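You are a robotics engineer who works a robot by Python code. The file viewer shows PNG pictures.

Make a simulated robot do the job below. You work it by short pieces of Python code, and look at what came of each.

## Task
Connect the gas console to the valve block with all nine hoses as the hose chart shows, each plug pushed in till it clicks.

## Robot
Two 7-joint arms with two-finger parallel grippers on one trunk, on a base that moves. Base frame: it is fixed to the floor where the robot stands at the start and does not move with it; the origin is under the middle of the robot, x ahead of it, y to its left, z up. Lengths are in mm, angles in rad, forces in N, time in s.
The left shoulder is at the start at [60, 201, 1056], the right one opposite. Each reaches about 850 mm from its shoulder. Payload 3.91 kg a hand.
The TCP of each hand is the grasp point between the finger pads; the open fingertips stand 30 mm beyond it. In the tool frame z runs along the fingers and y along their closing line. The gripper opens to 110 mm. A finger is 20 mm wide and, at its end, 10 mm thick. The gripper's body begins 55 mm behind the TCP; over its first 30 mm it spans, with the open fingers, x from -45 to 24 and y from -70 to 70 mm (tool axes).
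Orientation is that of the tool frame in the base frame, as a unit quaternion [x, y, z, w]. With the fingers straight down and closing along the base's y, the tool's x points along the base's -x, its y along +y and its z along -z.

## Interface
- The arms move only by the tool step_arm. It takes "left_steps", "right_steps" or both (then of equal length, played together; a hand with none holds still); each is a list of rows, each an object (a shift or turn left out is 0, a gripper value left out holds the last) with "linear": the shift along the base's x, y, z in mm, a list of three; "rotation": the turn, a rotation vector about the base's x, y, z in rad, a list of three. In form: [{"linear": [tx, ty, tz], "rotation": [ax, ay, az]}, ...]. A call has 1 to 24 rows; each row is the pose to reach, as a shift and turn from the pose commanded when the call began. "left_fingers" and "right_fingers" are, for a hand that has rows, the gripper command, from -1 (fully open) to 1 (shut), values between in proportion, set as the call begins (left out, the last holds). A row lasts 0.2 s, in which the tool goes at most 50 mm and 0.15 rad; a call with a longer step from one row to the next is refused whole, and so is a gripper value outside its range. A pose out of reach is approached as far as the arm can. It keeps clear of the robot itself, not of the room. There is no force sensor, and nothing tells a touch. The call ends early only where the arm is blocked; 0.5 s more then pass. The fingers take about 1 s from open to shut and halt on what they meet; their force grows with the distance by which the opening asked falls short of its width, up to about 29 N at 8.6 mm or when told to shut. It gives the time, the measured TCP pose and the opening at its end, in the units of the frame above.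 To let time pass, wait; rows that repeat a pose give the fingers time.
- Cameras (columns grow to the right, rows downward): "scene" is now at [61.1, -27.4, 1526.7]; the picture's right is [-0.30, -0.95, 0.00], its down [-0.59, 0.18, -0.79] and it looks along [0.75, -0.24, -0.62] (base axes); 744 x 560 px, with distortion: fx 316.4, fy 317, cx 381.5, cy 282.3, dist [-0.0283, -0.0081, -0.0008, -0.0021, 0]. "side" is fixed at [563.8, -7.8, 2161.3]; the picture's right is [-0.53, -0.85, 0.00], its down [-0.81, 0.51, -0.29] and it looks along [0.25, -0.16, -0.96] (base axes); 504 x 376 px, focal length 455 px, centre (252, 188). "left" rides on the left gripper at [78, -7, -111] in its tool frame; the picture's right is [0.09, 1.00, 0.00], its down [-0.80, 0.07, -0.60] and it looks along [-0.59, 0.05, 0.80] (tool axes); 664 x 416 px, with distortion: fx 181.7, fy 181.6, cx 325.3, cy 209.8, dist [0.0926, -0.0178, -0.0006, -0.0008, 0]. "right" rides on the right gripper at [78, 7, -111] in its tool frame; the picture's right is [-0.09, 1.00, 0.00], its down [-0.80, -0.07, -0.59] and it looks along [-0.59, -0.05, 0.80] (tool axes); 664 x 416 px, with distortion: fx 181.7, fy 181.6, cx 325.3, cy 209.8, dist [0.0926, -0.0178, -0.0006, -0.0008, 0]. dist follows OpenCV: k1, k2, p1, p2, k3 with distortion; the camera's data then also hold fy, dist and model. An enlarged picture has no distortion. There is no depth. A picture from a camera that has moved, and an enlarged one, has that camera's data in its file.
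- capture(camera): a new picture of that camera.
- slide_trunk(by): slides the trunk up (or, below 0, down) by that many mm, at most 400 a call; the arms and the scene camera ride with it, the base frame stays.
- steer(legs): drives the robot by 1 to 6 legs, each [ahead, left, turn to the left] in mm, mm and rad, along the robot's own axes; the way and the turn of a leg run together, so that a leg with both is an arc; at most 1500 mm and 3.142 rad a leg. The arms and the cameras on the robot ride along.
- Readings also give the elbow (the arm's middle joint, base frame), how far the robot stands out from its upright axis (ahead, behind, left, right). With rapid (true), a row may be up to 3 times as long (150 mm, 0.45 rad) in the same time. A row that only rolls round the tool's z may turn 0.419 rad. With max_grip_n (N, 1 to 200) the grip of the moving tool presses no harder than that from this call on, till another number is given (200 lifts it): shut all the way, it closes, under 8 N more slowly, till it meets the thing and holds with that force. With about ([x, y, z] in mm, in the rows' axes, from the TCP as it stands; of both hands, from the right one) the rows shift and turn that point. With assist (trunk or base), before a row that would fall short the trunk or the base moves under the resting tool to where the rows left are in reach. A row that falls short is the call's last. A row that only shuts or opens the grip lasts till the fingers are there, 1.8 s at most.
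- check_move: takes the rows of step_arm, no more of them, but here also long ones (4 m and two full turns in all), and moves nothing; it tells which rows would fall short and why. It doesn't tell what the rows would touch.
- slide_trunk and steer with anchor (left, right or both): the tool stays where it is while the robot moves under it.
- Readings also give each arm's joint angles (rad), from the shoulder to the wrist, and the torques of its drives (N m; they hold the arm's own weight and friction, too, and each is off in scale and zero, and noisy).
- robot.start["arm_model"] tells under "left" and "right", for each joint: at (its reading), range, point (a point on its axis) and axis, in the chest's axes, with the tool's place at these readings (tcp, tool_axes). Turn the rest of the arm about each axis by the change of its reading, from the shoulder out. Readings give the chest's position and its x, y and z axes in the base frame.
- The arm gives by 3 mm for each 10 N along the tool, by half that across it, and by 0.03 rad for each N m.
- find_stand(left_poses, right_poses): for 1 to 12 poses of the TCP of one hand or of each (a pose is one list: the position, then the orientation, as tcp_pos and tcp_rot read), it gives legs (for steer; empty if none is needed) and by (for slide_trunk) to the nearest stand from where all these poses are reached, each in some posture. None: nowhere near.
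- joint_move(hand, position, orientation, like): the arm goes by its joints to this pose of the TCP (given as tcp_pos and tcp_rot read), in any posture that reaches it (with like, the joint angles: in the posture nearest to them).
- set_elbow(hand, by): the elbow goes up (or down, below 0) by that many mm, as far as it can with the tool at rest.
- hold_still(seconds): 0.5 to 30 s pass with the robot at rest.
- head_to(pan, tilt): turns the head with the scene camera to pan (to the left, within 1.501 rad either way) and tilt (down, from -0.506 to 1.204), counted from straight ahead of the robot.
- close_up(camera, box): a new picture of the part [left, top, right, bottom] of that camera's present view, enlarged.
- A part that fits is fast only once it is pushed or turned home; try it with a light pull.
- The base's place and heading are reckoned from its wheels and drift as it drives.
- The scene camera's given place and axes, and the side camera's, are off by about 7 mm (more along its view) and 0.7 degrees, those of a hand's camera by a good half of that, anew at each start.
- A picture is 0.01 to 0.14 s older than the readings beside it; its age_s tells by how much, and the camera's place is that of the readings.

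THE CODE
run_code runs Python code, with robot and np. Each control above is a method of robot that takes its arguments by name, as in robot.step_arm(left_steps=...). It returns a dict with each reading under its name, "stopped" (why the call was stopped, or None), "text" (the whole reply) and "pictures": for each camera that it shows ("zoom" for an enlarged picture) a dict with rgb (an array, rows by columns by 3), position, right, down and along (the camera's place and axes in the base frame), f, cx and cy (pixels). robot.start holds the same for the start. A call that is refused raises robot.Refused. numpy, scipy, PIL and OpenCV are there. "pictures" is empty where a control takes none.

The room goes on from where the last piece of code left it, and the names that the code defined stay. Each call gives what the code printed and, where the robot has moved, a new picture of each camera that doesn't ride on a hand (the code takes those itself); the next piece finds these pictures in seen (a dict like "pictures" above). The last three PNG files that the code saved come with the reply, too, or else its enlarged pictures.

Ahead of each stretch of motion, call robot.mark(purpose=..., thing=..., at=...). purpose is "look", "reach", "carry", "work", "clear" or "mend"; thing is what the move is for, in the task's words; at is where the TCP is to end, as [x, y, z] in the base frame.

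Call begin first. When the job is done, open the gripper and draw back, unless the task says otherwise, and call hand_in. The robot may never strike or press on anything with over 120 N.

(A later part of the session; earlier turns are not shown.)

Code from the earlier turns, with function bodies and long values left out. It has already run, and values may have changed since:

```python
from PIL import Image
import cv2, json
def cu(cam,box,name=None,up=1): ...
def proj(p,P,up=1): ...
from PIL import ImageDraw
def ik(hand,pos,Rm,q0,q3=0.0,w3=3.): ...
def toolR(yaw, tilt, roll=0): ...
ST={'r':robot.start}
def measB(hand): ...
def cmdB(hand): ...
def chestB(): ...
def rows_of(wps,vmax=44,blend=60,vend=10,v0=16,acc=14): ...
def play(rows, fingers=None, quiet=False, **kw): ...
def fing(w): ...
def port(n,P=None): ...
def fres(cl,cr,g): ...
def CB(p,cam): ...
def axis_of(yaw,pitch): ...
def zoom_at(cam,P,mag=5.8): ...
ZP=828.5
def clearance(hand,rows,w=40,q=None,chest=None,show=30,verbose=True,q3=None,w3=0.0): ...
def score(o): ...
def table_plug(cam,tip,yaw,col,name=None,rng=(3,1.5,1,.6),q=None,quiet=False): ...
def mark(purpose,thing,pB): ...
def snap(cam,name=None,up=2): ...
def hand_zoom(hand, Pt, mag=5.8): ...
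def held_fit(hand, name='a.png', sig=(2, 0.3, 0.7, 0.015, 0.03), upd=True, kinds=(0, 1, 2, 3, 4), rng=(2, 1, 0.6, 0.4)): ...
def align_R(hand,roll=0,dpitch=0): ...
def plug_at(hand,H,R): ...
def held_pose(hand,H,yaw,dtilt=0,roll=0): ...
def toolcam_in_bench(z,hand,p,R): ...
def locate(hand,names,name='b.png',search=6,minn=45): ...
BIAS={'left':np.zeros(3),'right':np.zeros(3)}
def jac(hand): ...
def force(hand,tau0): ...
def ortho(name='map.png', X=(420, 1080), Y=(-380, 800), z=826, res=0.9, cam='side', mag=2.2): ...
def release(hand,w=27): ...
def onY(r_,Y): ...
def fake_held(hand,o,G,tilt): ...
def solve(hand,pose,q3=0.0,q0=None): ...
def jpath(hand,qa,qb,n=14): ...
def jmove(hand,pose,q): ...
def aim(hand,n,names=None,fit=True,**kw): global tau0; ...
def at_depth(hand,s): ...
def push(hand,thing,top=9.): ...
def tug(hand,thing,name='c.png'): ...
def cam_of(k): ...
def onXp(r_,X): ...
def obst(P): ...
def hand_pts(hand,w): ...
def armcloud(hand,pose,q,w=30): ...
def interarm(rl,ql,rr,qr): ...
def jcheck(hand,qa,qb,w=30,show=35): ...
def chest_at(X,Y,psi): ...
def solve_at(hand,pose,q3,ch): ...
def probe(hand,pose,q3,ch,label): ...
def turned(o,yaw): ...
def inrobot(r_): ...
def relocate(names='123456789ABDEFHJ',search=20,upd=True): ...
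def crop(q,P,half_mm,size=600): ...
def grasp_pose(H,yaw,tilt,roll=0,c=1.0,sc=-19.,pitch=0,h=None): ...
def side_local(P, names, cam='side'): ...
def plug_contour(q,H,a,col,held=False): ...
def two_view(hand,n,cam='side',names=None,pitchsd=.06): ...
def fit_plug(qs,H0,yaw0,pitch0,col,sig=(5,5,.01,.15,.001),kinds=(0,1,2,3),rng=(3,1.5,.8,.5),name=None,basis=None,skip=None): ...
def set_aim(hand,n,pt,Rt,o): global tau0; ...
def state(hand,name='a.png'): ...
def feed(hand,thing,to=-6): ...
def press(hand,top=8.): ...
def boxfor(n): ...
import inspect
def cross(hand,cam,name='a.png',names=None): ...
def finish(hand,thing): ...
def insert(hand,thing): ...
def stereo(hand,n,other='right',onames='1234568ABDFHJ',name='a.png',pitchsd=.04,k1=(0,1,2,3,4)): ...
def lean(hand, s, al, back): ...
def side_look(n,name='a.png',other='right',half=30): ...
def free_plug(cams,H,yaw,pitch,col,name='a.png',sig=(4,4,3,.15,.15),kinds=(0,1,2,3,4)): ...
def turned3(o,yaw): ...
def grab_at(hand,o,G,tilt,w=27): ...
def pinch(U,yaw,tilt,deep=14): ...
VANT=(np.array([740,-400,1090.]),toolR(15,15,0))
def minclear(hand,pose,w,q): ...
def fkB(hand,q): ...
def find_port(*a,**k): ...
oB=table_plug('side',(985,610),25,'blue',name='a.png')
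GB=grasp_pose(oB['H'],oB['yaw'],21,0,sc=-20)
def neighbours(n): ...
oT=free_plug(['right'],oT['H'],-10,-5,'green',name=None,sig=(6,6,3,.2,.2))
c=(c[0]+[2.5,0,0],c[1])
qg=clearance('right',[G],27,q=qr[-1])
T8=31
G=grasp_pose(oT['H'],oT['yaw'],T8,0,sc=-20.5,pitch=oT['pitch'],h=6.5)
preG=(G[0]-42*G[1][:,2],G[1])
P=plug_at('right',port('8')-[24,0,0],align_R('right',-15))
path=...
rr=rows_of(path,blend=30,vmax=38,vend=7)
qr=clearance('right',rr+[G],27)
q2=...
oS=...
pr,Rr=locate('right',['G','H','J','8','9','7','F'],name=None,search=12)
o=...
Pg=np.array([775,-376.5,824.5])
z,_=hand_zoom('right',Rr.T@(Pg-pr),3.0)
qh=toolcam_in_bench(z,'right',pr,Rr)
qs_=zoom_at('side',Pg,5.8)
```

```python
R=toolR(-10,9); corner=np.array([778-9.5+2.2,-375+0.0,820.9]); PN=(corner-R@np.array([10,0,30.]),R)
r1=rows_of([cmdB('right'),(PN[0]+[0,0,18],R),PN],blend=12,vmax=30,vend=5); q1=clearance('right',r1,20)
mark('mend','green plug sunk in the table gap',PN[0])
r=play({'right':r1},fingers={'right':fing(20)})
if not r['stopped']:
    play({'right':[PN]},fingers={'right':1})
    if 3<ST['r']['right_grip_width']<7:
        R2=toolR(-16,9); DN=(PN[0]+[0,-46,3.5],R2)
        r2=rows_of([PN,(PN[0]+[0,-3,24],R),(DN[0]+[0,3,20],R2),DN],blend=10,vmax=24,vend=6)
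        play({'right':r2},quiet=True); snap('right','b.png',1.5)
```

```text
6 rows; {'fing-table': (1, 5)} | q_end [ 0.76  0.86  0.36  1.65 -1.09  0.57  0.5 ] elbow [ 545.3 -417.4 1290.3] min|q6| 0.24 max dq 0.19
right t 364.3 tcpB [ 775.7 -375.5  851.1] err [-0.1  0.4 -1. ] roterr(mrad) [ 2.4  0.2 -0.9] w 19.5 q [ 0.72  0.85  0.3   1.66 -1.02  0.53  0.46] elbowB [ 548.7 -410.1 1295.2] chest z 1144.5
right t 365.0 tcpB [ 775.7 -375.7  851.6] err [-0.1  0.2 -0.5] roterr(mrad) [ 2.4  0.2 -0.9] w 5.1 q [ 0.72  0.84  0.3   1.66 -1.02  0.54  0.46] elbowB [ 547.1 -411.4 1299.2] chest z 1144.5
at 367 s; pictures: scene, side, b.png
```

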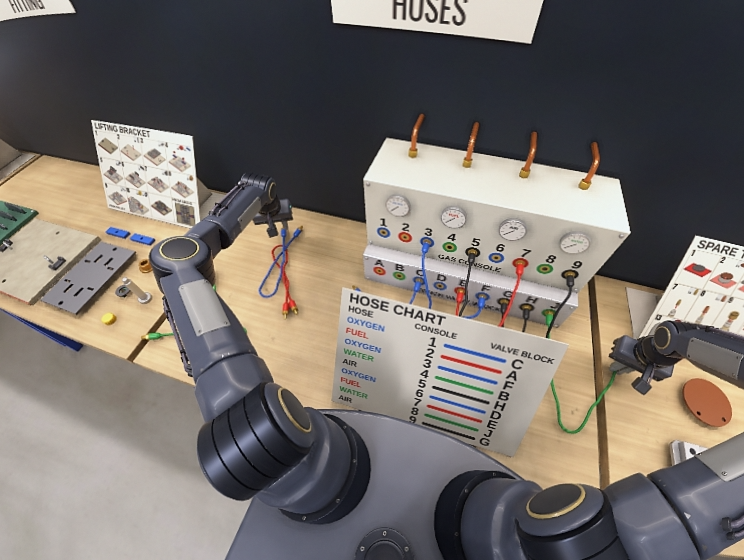

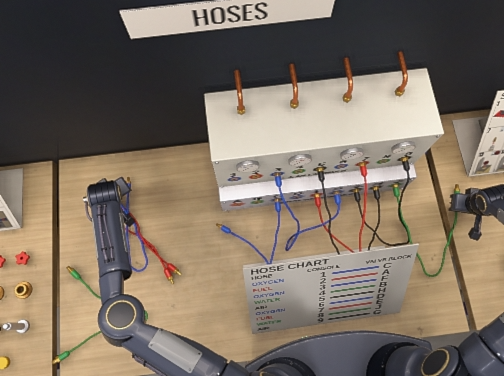

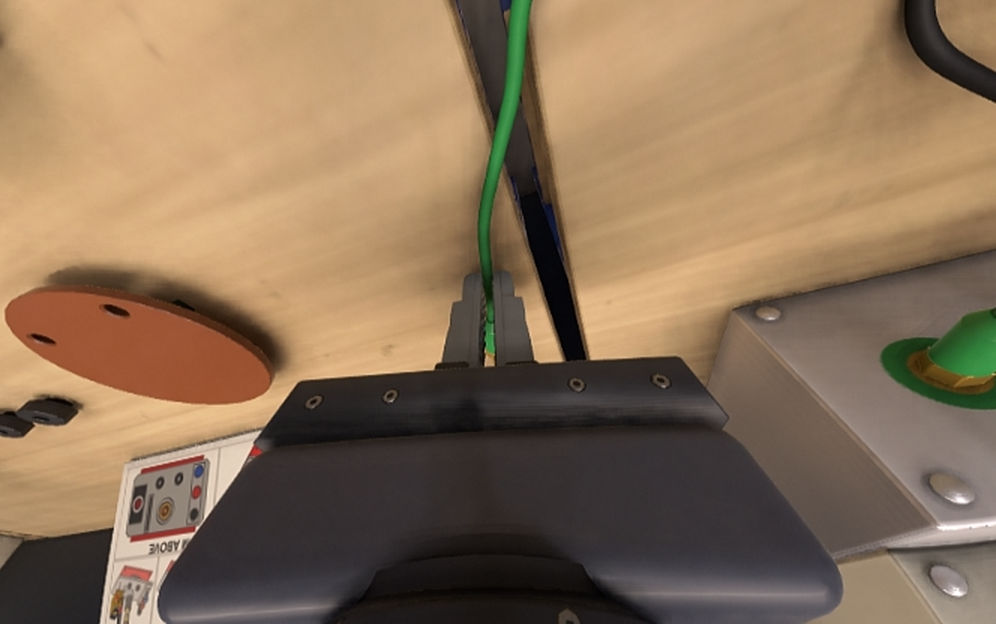

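```python
He=np.array([836,-438.5,ZP]); G=grasp_pose(He,-15,T8,0,sc=-20.5); preG=(G[0]-30*G[1][:,2],G[1])
c=cmdB('right'); rows=rows_of([c,(c[0]+[3,-1,16],c[1]),preG],blend=10,vmax=32,vend=7); qr=clearance('right',rows+[G],27); print(qr.round(2))
```

```text
8 rows; {'fing-table': (1, 7), 'fing-nextcard': (24, 7)} | q_end [ 0.91  0.88  0.39  1.7  -2.06  0.28  1.38] elbow [ 519.1 -442.9 1276.1] min|q6| 0.18 max dq 0.49
[[ 0.8  0.8  0.3  1.6 -0.9  0.6  0.4]
 [ 0.8  0.8  0.3  1.6 -1.   0.5  0.4]
 [ 0.8  0.8  0.3  1.7 -1.1  0.4  0.5]
 [ 0.7  0.8  0.1  1.7 -1.2  0.2  0.7]
 [ 0.7  0.8  0.2  1.8 -1.6  0.2  1.1]
 [ 0.9  0.8  0.3  1.8 -2.   0.3  1.3]
 [ 0.9  0.8  0.4  1.8 -2.   0.3  1.4]
 [ 0.9  0.9  0.4  1.7 -2.1  0.3  1.4]]
at 367 s; pictures: none, as the robot has not moved
```

```python
T8=28
G=grasp_pose(He,-15,T8,-2,sc=-20.5); preG=(G[0]-30*G[1][:,2],G[1])
rows=rows_of([c,(c[0]+[3,-1,16],c[1]),preG],blend=10,vmax=22,vend=7); qr=clearance('right',rows+[G],27); print(qr[:,5].min())
play({'right':[c]},fingers={'right':fing(27)},quiet=True)
mark('reach','green hose second plug',G[0]); play({'right':rows})
oS=table_plug('side',He[:2]+14*axis_of(np.radians(-15),0)[:2],-15,'green',name='b.png')
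oH=table_plug('right',oS['tip'],oS['yaw'],'green',name='a.png')
```

```text
8 rows; {'fing-table': (1, 7), 'fing-nextcard': (24, 7)} | q_end [ 0.73  0.85  0.17  1.68 -1.86  0.21  1.3 ] elbow [ 548.1 -410.8 1296.9] min|q6| 0.18 max dq 0.43
0.1806807132255741
right t 369.5 tcpB [ 794.1 -427.1  880.5] err [ 0.3 -1.7  0.8] roterr(mrad) [0.4 0.2 1.8] w 27.2 q [ 0.25  0.8  -0.48  1.76 -1.32 -0.16  1.05] elbowB [ 595.6 -312.2 1346.1] chest z 1143.4
side green tip [ 848.1 -452.6  828.5] yaw -28.5 [{0: (8, 0.15), 1: (12, 0.1), 2: (19, -0.03), 3: (13, -0.02)}]
right green tip [ 853.  -453.8  828.5] yaw -28.7 [{0: (11, -0.23), 1: (4, -0.09), 2: (19, -0.02), 3: (12, -0.0)}]
at 369 s; pictures: scene, side, b.png, a.png
```

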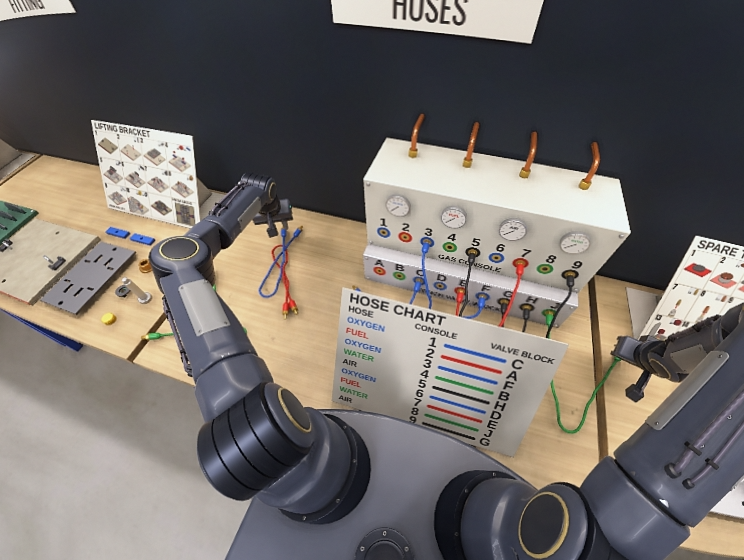

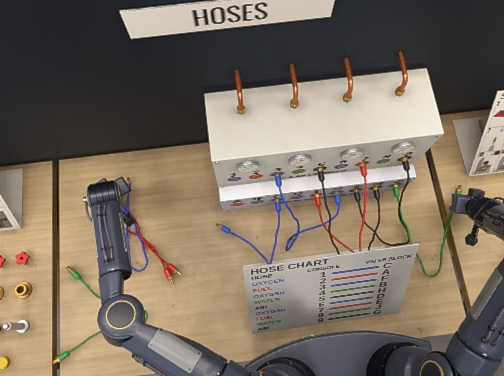

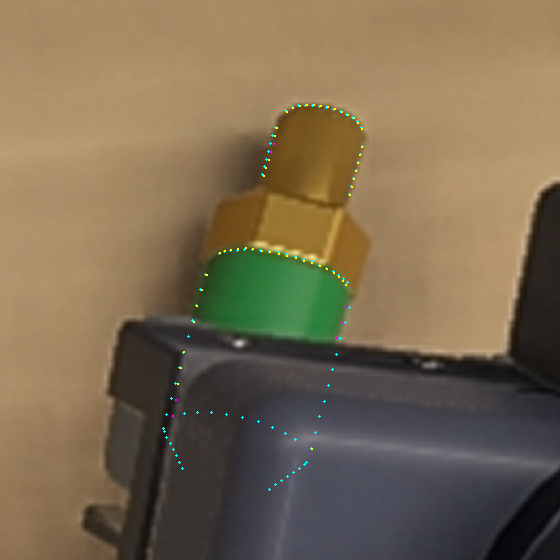

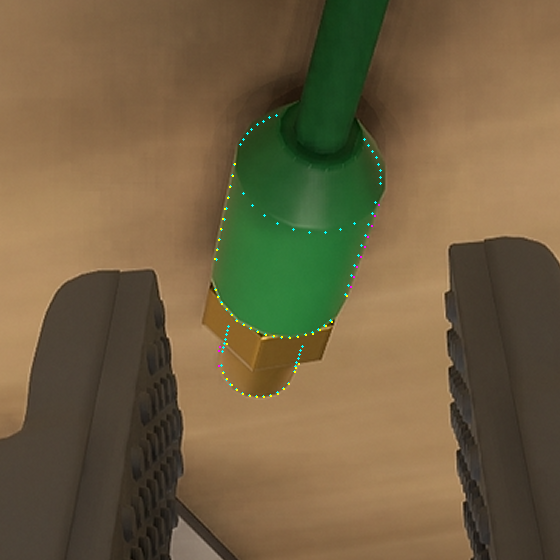

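```python
pr,Rr=locate('right',['G','H','J','8','9','7','F'],name=None,search=12)
z,_=hand_zoom('right',Rr.T@(oS['H']-pr)); qh=toolcam_in_bench(z,'right',pr,Rr); qs_=zoom_at('side',oS['H'],5.8)
o=fit_plug([qh,qs_],oS['H']+[.5,0,1.5],np.radians(-28.6),0,'green',sig=(5,5,5,.1,.02),kinds=[(0,1,2,3,4),(0,2,3)],rng=(2.5,1.5,.8,.5),name='a.png'); print(o['H'],o['yaw'],o['pitch'],o['info'], pr-measB('right')[0])
o['col']='green'; oC=dict(o); oC['H']=o['H']-(pr-measB('right')[0])
oC=turned(oC,-24); G=grasp_pose(oC['H'],-24,T8,0,sc=-20.5); qg=clearance('right',rows_of([cmdB('right'),G],vmax=25),27)
fake_held('right',oC,G,T8); P=plug_at('right',port('8')-[24,0,0],align_R('right',-17))
q2=clearance('right',rows_of([G,(G[0]+[-3,0,60],G[1]),held_pose('right',[850,-320,1035],0,-10),held_pose('right',[858,-200,1040],0,-8,-8),P,(P[0]+[24,0,0],P[1])],blend=40),16,q=qg[-1]); print(q2.round(2))
```

```text
Traceback (most recent call last):
  File "code185", line 1, in <module>
    pr,Rr=locate('right',['G','H','J','8','9','7','F'],name=None,search=12)
          ~~~~~~^^^^^^^^^^^^^^^^^^^^^^^^^^^^^^^^^^^^^^^^^^^^^^^^^^^^^^^^^^^
  File "code31", line 13, in locate
    z=cu(hand,[int(round(m[0]-w)),int(round(m[1]-h)),int(round(m[0]+w)),int(round(m[1]+h))])
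  File "code2", line 3, in cu
    r=robot.close_up(camera=cam,box=box); z=r['pictures']['zoom']
Refused: -866 is not a number from 0 to 664
at 369 s; pictures: none, as the robot has not moved
```

```python
pr,Rr=cmdB('right'); pr=pr+np.array([-2.0,-0.5,0.5])
z,_=hand_zoom('right',Rr.T@(oS['H']-pr)); qh=toolcam_in_bench(z,'right',pr,Rr); qs_=zoom_at('side',oS['H'],5.8)
o=fit_plug([qh,qs_],oS['H']+[.5,0,1.5],np.radians(-28.6),0,'green',sig=(5,5,5,.1,.02),kinds=[(0,1,2,3,4),(0,2,3)],rng=(2.5,1.5,.8,.5),name='a.png'); print(o['H'],o['yaw'],o['pitch'],o['info'])
o['col']='green'; oC=dict(o); oC['H']=o['H']-np.array([-2.0,-0.5,0.5])
oC=turned(oC,-24); G=grasp_pose(oC['H'],-24,T8,0,sc=-20.5); qg=clearance('right',rows_of([cmdB('right'),G],vmax=25),27)
fake_held('right',oC,G,T8); P=plug_at('right',port('8')-[24,0,0],align_R('right',-17))
q2=clearance('right',rows_of([G,(G[0]+[-3,0,60],G[1]),held_pose('right',[850,-320,1035],0,-10),held_pose('right',[858,-200,1040],0,-8,-8),P,(P[0]+[24,0,0],P[1])],blend=40),16,q=qg[-1]); print(q2.round(2))
```

```text
[ 835.8 -446.   828.3] -29.034227827902953 -0.3279801651762756 [{0: (20, -0.07), 1: (3, -0.21), 2: (19, -0.03), 3: (13, 0.04), 4: (5, 0.01)}, {0: (7, 0.25), 2: (19, -0.06), 3: (13, -0.08)}]
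4 rows; {'fing-table': (1, 3), 'fing-nextcard': (24, 3), 'body-nextcard': (30, 3)} | q_end [ 0.24  0.92 -0.5   1.67 -1.16 -0.14  1.12] elbow [ 620.4 -305.3 1314.5] min|q6| 0.14 max dq 0.05
13 rows; {'fing-console': (8, 12), 'fing-table': (16, 0), 'fing-nextcard': (23, 0), 'fing-9': (29, 10), 'fing-7': (26, 11), 'body-console': (17, 12), 'body-gauge': (8, 12)} | q_end [-0.93  1.16 -1.25  1.74 -2.26 -0.44  2.53] elbow [ 543.9   10.9 1356.4] min|q6| 0.07 max dq 0.51
[[ 0.3  0.9 -0.4  1.7 -1.2 -0.1  1.1]
 [ 0.1  0.8 -0.7  1.7 -1.6 -0.2  1.6]
 [-0.1  0.8 -0.9  1.7 -1.9 -0.3  1.9]
 [-0.2  0.8 -1.   1.7 -2.  -0.5  2. ]
 [-0.4  0.8 -1.1  1.7 -2.2 -0.6  2.1]
 [-0.5  0.8 -1.2  1.7 -2.3 -0.7  2.2]
 [-0.6  0.8 -1.3  1.7 -2.3 -0.8  2.3]
 [-0.7  0.8 -1.3  1.7 -2.4 -0.8  2.3]
 [-0.9  0.9 -1.3  1.7 -2.4 -0.7  2.4]
 [-1.   1.  -1.3  1.8 -2.3 -0.6  2.5]
 [-1.   1.1 -1.3  1.8 -2.3 -0.5  2.5]
 [-0.9  1.1 -1.2  1.8 -2.2 -0.4  2.5]
 [-0.9  1.2 -1.2  1.7 -2.3 -0.4  2.5]]
at 369 s; pictures: a.png
```

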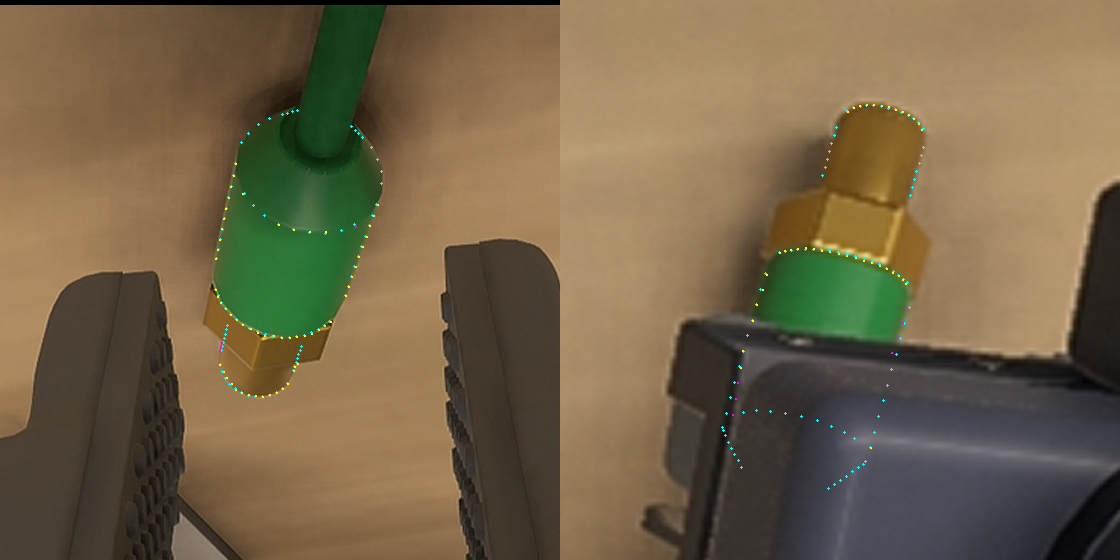

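```python
if grab_at('right',oC,G,T8,w=28):
    rows=rows_of([G,(G[0]+[-8,8,105],G[1])],vmax=40,vend=10); clearance('right',rows,16)
    mark('carry','green hose to port 8',port('8')-[52,0,-25]); play({'right':rows})
    held_fit('right','a.png',sig=(2,.3,.7,.015,.05))
    cc,Rcc=chestB(); MIDP=held_pose('right',[835,-290,1050],0,-12,0); q=np.array([0.8,0.5,0.8,1.75,-1.0,0.8,0.7])
    for i in range(4): q,e=ik('right',Rcc.T@(MIDP[0]-cc),Rcc.T@MIDP[1],q,0.85,w3=20)
    qm=q; print(qm.round(2),e); jcheck('right',np.array(ST['r']['right_joint angles']),qm,w=16)
    P=plug_at('right',port('8')-[24,0,0]-BIAS['right'],align_R('right',-17))
    q2=clearance('right',rows_of([MIDP,held_pose('right',[858,-200,1040],0,-8,-8),P,(P[0]+[24,0,0],P[1])],blend=40),16,q=qm)
```

```text
down err [ 1.  -0.4  0.9]
right t 371.6 tcpB [ 811.8 -431.9  852.3] err [ 1.2 -0.4  0.4] roterr(mrad) [-2.   3.7  0.9] w 16.6 q [ 0.25  0.91 -0.48  1.67 -1.16 -0.13  1.1 ] elbowB [ 617.7 -306.4 1314.5] chest z 1143.4
5 rows; {'fing-table': (15, 0), 'fing-nextcard': (23, 0)} | q_end [-0.13  0.78 -0.92  1.77 -1.9  -0.33  1.96] elbow [ 594.7 -228.8 1380.2] min|q6| 0.08 max dq 0.47
right t 373.0 tcpB [ 802.7 -423.2  957.1] err [0.1 0.4 0.2] roterr(mrad) [-3.   4.2  5.2] w 16.4 q [ 0.55  0.57  0.06  1.77 -1.11  0.27  0.83] elbowB [ 515.1 -361.7 1377.6] chest z 1143.4
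held: dH [-0.8 -0.1  0.8] dtip [-0.8 -0.2  0.9] yaw -0.4 pitch 0.1 [{0: (18, -0.01), 1: (0, -0.3), 2: (19, -0.02), 3: (13, -0.01), 4: (6, -0.05)}]
[ 0.8  0.5  0.8  1.7 -0.9  1.   0.4] 5.398630419223431e-13
joint path {'fing-nextcard': (33, 2)}
[[ 800.9  807.7  813.1  817.   819.3  819.9  818.7  815.6  810.6]
 [-423.5 -407.3 -390.7 -373.9 -356.8 -339.8 -322.8 -306.2 -289.9]
 [ 957.   967.   978.8  992.1 1006.9 1023.1 1040.6 1059.2 1078.9]]
7 rows; {'fing-console': (5, 6), 'fing-9': (29, 5), 'fing-7': (27, 5), 'body-console': (14, 6), 'body-gauge': (7, 6)} | q_end [ 0.26  0.78  0.6   1.72 -1.57  0.99  1.08] elbow [ 589.5 -315.8 1347.4] min|q6| 0.96 max dq 0.20
at 373 s; pictures: scene, side, a.png
```

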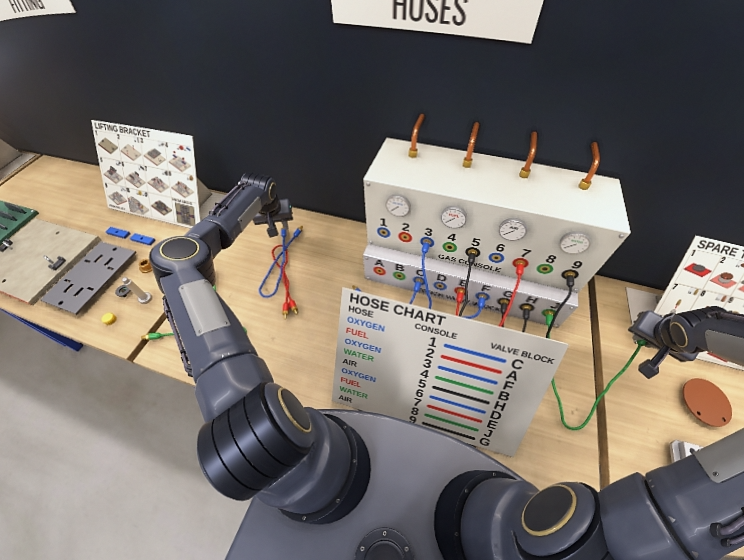

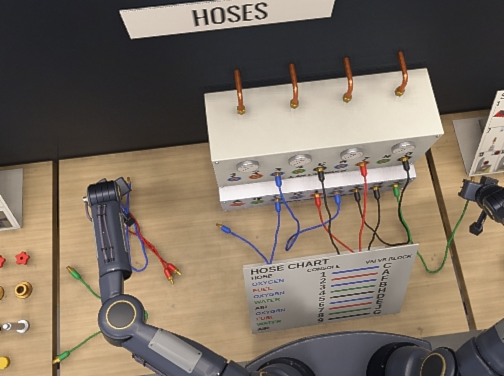

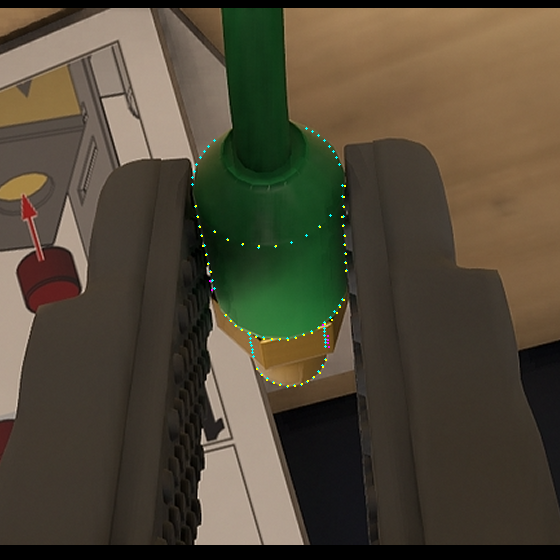

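```python
rows=rows_of([cmdB('right'),held_pose('right',[838,-350,1010],-10,-14,0),held_pose('right',[848,-280,1040],0,-13,0),held_pose('right',[858,-195,1038],0,-8,-9),P],blend=40,vmax=38,vend=6); q2=clearance('right',rows,16); print(q2[:,5].min())
play({'right':rows})
held_fit('right','c.png',sig=(2,.3,.7,.015,.05))
src=inspect.getsource(locate).replace("if not(15<m[0]<W-15 and 15<m[1]<Hh-15): continue","if not(15<m[0]<W-15 and 15<m[1]<Hh-15) or np.ptp(uv[:,0])>W*.9 or np.ptp(uv[:,1])>Hh*.9: continue"); exec(src)
pt,Rt=locate('right',neighbours('8'),search=10)
pt,Rt,o1,o2=two_view('right','8')
```

```text
11 rows; {'fing-console': (29, 10), 'fing-9': (30, 8), 'fing-7': (27, 10), 'body-gauge': (26, 10)} | q_end [ 0.03  0.67  0.27  1.82 -1.45  0.8   1.13] elbow [ 567.8 -273.6 1390.8] min|q6| 0.36 max dq 0.22
0.3566545352039351
right t 375.6 tcpB [ 848.2 -173.  1016.9] err [-0.   0.4 -0.4] roterr(mrad) [ 1.8  0.2 -2.9] w 16.4 q [ 0.03  0.66  0.26  1.83 -1.45  0.8   1.14] elbowB [ 564.3 -275.1 1393.1] chest z 1143.4
held: dH [-1.1  0.   1. ] dtip [-1.1 -0.1  1.1] yaw -0.4 pitch 0.3 [{0: (20, -0.04), 1: (3, -0.25), 2: (19, 0.01), 3: (13, -0.01), 4: (6, 0.05)}]
locate [('4', 144, 0.1), ('6', 101, 0.1), ('8', 73, 1.4), ('D', 144, 0.3), ('E', 111, 0.4), ('F', 73, 0.2), ('G', 113, 0.2), ('H', 112, 0.7), ('J', 70, 1.0), ('5', 110, 0.2), ('7', 100, 0.3), ('9', 106, 0.2)] true-cmd [-1.8  0.4 -0.   1.1 -2.6 -6.1] sd [0.1 0.1 0.1 0.6 1.2 0.8]
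locate [('4', 144, 0.1), ('6', 101, 0.1), ('8', 75, 1.5), ('D', 144, 0.3), ('E', 111, 0.4), ('F', 74, 0.2), ('G', 113, 0.2), ('H', 112, 0.7), ('J', 70, 1.0), ('5', 110, 0.2), ('7', 99, 0.3), ('9', 106, 0.2)] true-cmd [-1.8  0.4 -0.   1.1 -2.6 -6.1] sd [0.1 0.1 0.1 0.6 1.2 0.8]
side local shift px [[0.1, -0.0], [0.0, 0.0], [-0.1, -0.0], [0.1, -0.1]]
hand only: tip [-10.5   0.3   1.1] yaw -0.3 pitch 0.3 [{1: (5, -0.22), 2: (19, 0.01), 3: (13, -0.01), 4: (6, 0.05)}]
two views: tip [-9.   0.1  0.5] yaw -0.3 pitch 0.5 [{1: (1, -0.27), 2: (18, -0.02), 3: (13, -0.02), 4: (6, 0.02)}, {1: (5, 0.1), 3: (13, -0.01), 4: (0, 0.5)}]
at 376 s; pictures: scene, side, c.png, b.png, a.png
```

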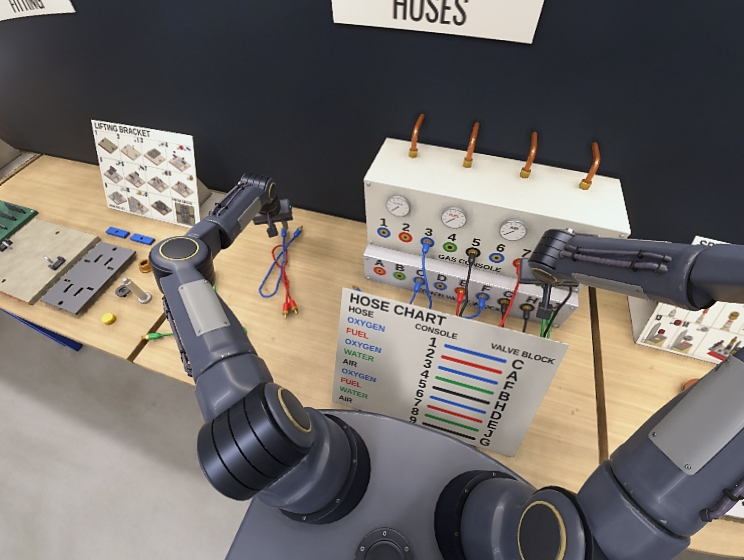

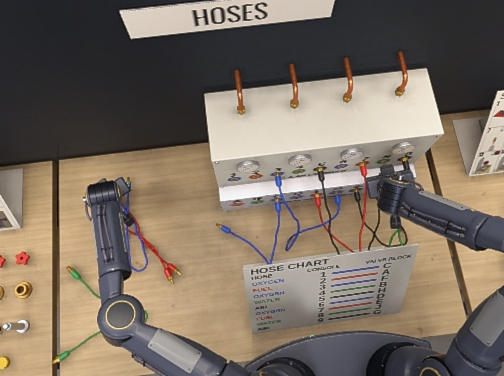

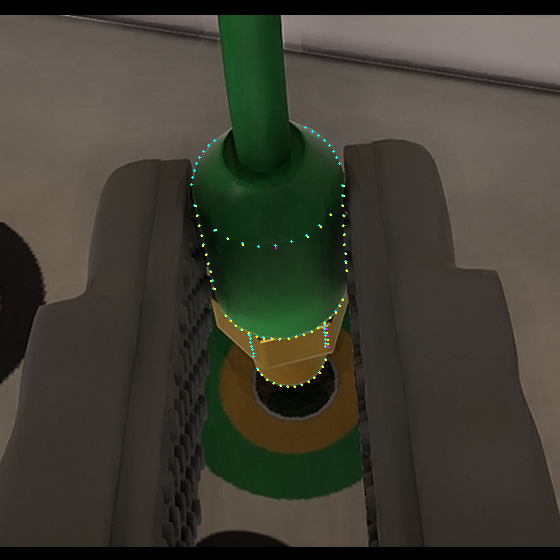

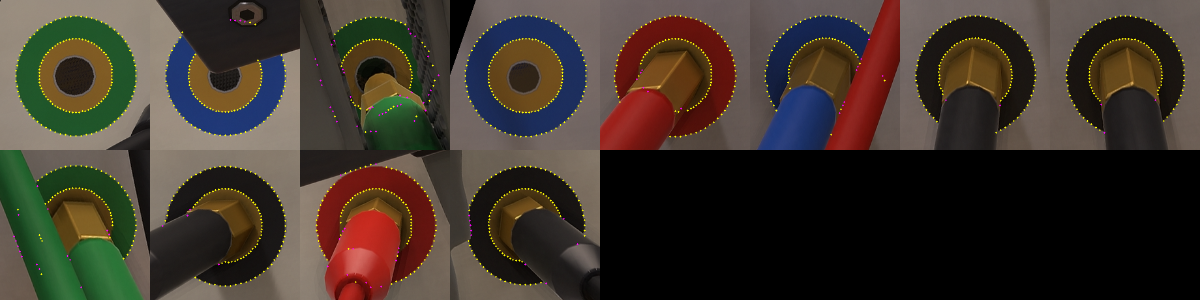

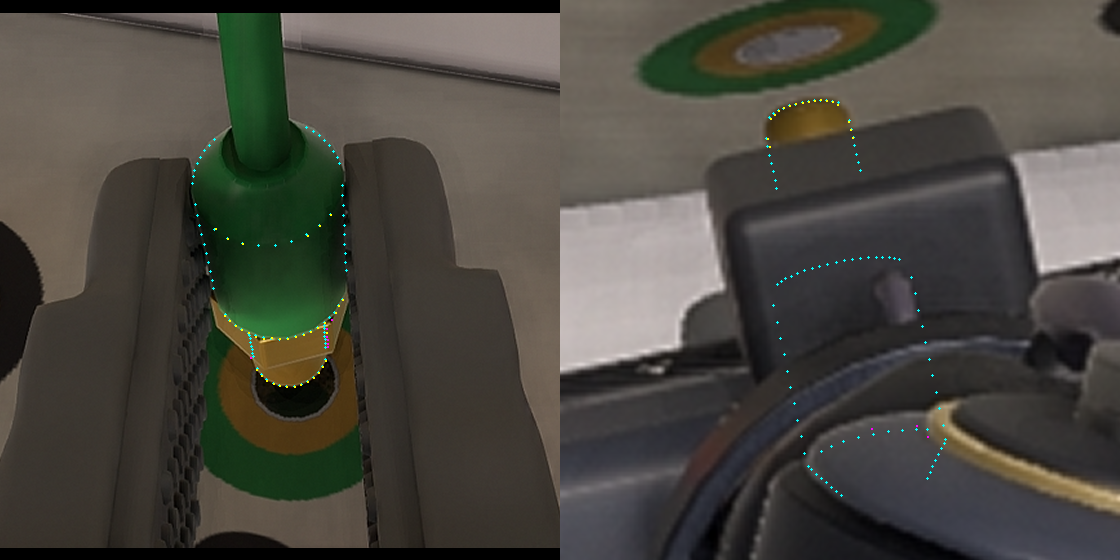

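```python
set_aim('right','8',pt,Rt,o2)
def insert(hand,thing):
    d=feed(hand,thing)
    if d<-10.0: print('not running freely'); return False
    return finish(hand,thing)
insert('right','green plug into port 8')
```

```text
locate [('4', 125, 0.3), ('6', 121, 0.1), ('E', 114, 0.5), ('F', 68, 0.4), ('G', 112, 0.3), ('H', 112, 0.6), ('J', 72, 0.1), ('5', 110, 0.1), ('7', 105, 0.1), ('9', 112, 0.1)] true-cmd [-3.   0.5  0.2 -2.4 -0.7 -2.8] sd [0.1 0.1 0.1 0.6 1.1 0.8]
H-port [-7.2  0.   0.3] slip [-0.  -0.1  0.1] pitch 0.1 depth -6.64 [{2: (19, -0.01), 4: (7, 0.0)}] F [ 3.5 -0.2 -1.5] lag 1.2
locate [('6', 134, 0.5), ('5', 110, 0.2), ('7', 108, 0.4), ('9', 112, 0.1)] true-cmd [-9.8  0.6  0.2 -4.1 -0.1 -7.6] sd [0.1 0.1 0.1 0.9 6.  1.4]
H-port [-0.1  0.   0.3] slip [-0.1 -0.1  0.1] pitch 0.2 depth 0.37 [{2: (18, -0.01), 4: (9, -0.03)}] F [18.6  0.2 -2.4] lag 8.0
err [ 3.7  0.2 -1.1]
locate [('4', 90, 0.3), ('6', 134, 0.2), ('E', 110, 0.6), ('F', 68, 0.5), ('G', 113, 0.4), ('H', 113, 0.7), ('J', 74, 0.1), ('5', 112, 0.2), ('7', 101, 0.1), ('9', 112, 0.1)] true-cmd [ 1.5  0.5  0.1 -3.1 -3.9 -2.5] sd [0.1 0.1 0.1 0.6 1.1 0.8]
H-port [-0.2 -0.   0.2] slip [ 0.  -0.1  0.1] pitch 0.7 depth 0.14 [{2: (19, -0.01), 4: (7, -0.01)}] F [-6.2  0.3  0. ] lag -3.2
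HOLDS
at 379 s; pictures: scene, side, a.png, b.png, c.png
```

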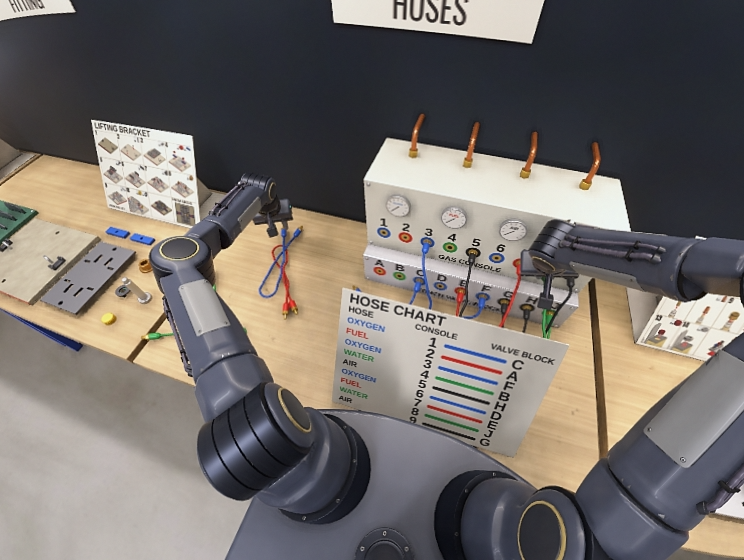

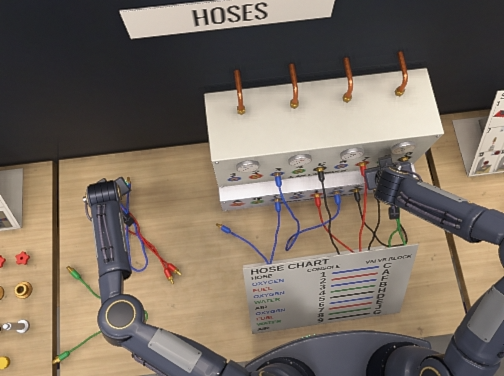

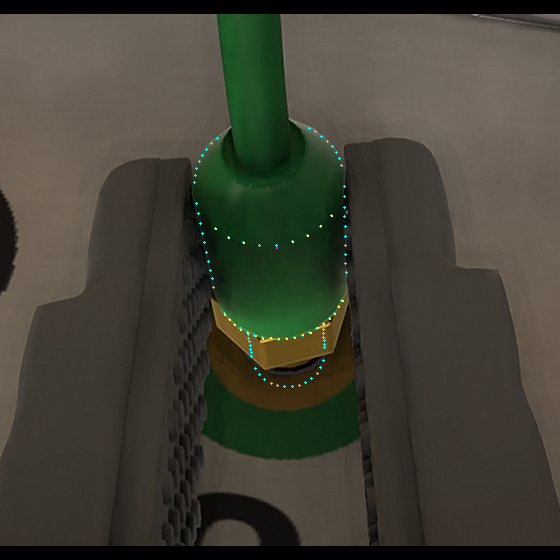

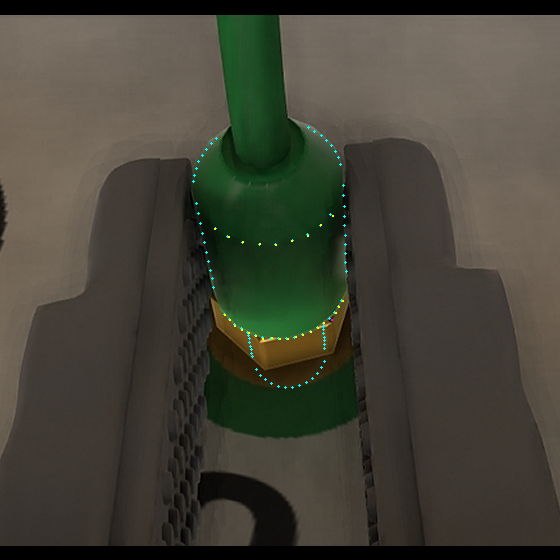

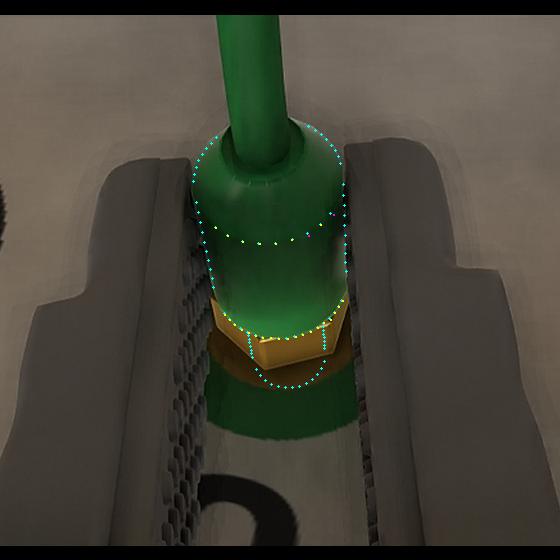

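```python
c=cmdB('right'); c=(c[0]+[2.5,0,0],c[1])
path=[c,(c[0]-42*c[1][:,2]+[-6,0,0],c[1]),(np.array([820,-240,1075.]),toolR(3,14,-5)),VANT]
rr=rows_of(path,blend=40); qr=clearance('right',rr,27); print(qr[:,5].min())
mark('clear','green plug in port 8',VANT[0]); release('right',27); play({'right':rr})
mark('reach','blue hose plug',GB[0])
oBH=table_plug('left',oB['tip'],oB['yaw'],'blue')
GB=grasp_pose(oBH['H'],oBH['yaw'],20,0,sc=-20)
if grab_at('left',oBH,GB,20,w=26.5):
    path=[GB,(GB[0]+[-10,-3,60],GB[1]),held_pose('left',[900,580,1050],25,10),held_pose('left',[880,540,1250],15,20),held_pose('left',[870,480,1400],8,24)]
    rows=rows_of(path,vmax=38,vend=7,acc=9); qs=clearance('left',rows,16); print(qs[:,3].min(),np.abs(qs[:,5]).min())
    if qs[:,3].min()>0.4:
        mark('carry','blue hose to port D',port('D')-[52,0,-25]); play({'left':rows}); held_fit('left','a.png',sig=(2,.3,.7,.015,.05))
        a=CB(cu('scene',[170,170,420,358],'b.png'),'scene')
```

```text
10 rows; {'fing-console': (15, 0), 'fing-9': (27, 0), 'fing-7': (21, 0), 'fing-8': (3, 0), 'body-console': (23, 0), 'body-gauge': (13, 0)} | q_end [ 0.97  0.27  0.59  1.7  -0.38  0.89 -0.54] elbow [ 413.3 -357.3 1423.1] min|q6| 0.82 max dq 0.25
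0.8228447707994394
right t 382.1 tcpB [ 740.3 -401.6 1089.2] err [ 0.3 -1.6 -0.8] roterr(mrad) [-3.  -0.9  3.5] w 27.4 q [ 0.94  0.27  0.56  1.7  -0.37  0.89 -0.55] elbowB [ 413.3 -356.7 1424.7] chest z 1143.5
left blue tip [982.9 609.9 828.5] yaw 28.6 [{0: (19, -0.05), 1: (8, 0.03), 2: (19, -0.0), 3: (10, 0.21)}]
down err [-0.1 -1.7  0.5]
left t 384.6 tcpB [945.3 587.8 853.4] err [ 0.  -1.6  0.5] roterr(mrad) [-1.6  2.5 -2.3] w 15.6 q [ 0.81  1.4   1.04  0.56 -1.45  1.01  0.26] elbowB [ 589.2  472.9 1117.6] chest z 1143.5
19 rows; {'fing-table': (16, 0)} | q_end [ 1.04  0.47  1.6   0.94 -1.08  1.41  0.11] elbow [ 436.1  454.1 1380.9] min|q6| 1.03 max dq 0.15
0.5805978543992635 1.0257840821247581
left t 389.4 tcpB [ 833.3  473.9 1409.5] err [-0.7 -1.1 -1.1] roterr(mrad) [ 6.2 -3.1 -0.1] w 15.6 q [ 1.06  0.48  1.63  0.95 -1.1   1.41  0.12] elbowB [ 435.   456.1 1377.8] chest z 1144.0
held: dH [ 1.2  0.  -0.2] dtip [ 1.2  0.  -0.2] yaw 0.1 pitch -0.3 [{0: (12, 0.07), 1: (2, -0.25), 2: (19, 0.0), 3: (13, 0.01), 4: (7, -0.08)}]
at 392 s; pictures: scene, side, a.png, b.png
```

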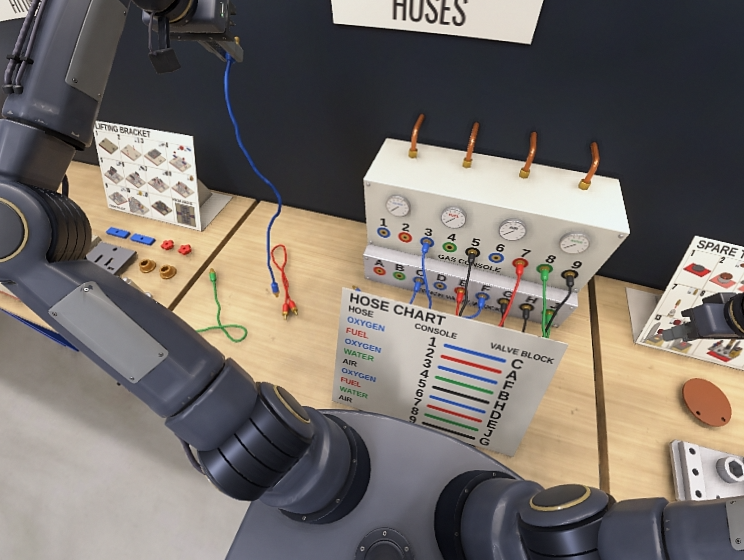

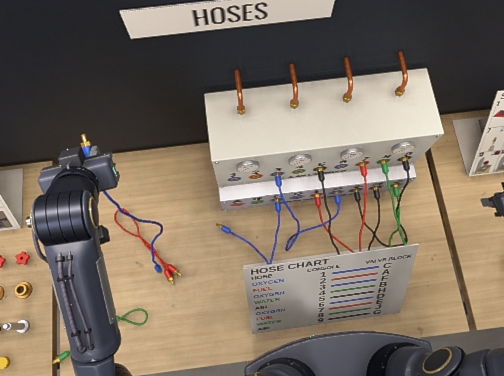

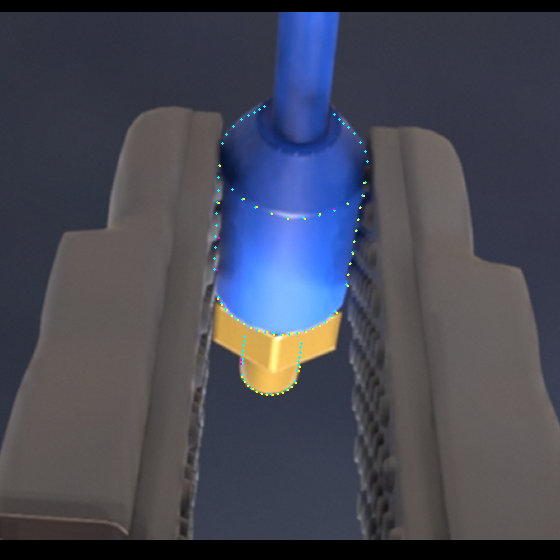

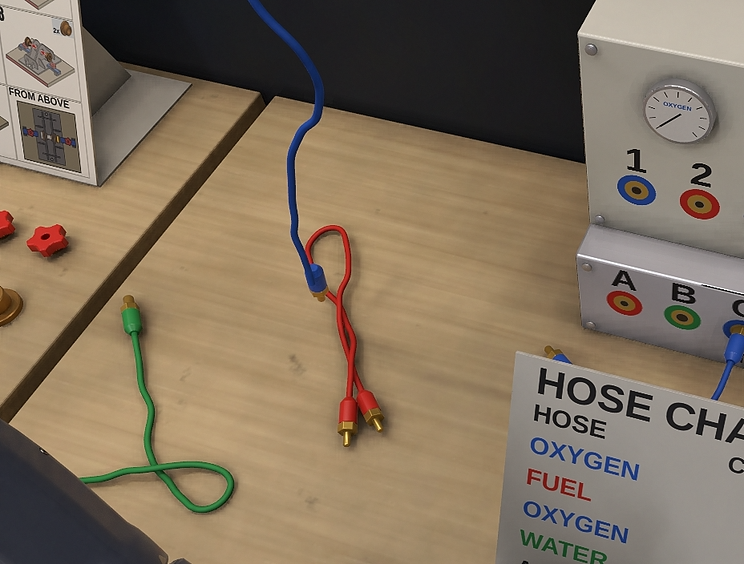

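```python
path=[cmdB('left'),held_pose('left',[885,172,1405],0,22)]
rows=rows_of(path,vmax=36,v0=6,vend=6,acc=6); qs=clearance('left',rows,16); print(qs[:,3].min(),np.abs(qs[:,5]).max())
if qs[:,3].min()>0.4:
    play({'left':rows})
    def tails(cam,box,n=6):
        ims=[]
        for i in range(n):
            p=CB(cu(cam,box),cam); ims.append(cv2.resize(p['rgb'],(420,int(420*p['rgb'].shape[0]/p['rgb'].shape[1]))))
        Image.fromarray(np.vstack([np.hstack(ims[:n//2]),np.hstack(ims[n//2:])])).save('a.png'); return p
    p=tails('side',[205,180,300,260])
```

```text
14 rows; {} | q_end [ 0.23  0.53  1.33  1.1  -1.29  1.56  0.65] elbow [ 524.7  361.7 1405.2] min|q6| 1.41 max dq 0.12
0.9531873710609252 1.5620297466376498
left t 399.5 tcpB [ 847.9  171.3 1417.1] err [-0.  -0.7  0.6] roterr(mrad) [ 1.5 -1.4  0.4] w 15.6 q [ 0.22  0.51  1.31  1.1  -1.27  1.55  0.65] elbowB [ 518.1  362.6 1405.5] chest z 1142.8
at 401 s; pictures: scene, side, a.png
```

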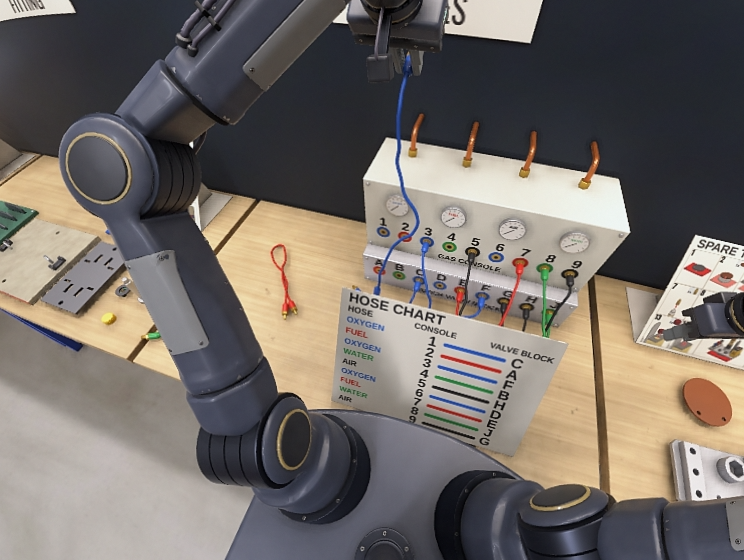

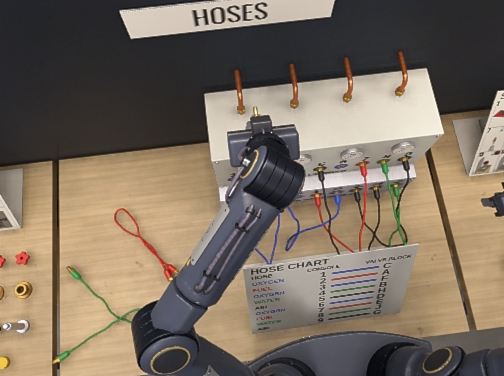

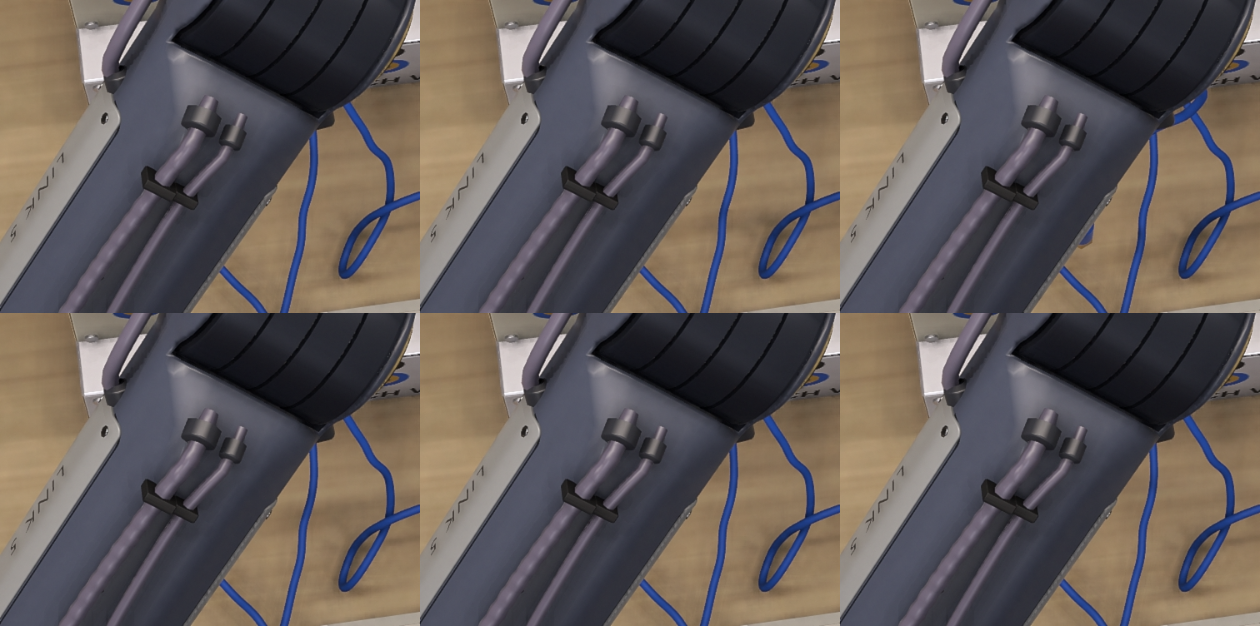

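```python
r=robot.hold_still(seconds=3)
p=tails('right',[520,90,664,230]); snap('right','b.png',2); a=CB(cu('scene',[340,190,460,300],'c.png'),'scene')
```

```text
at 408 s; pictures: scene, side, a.png, b.png, c.png
```

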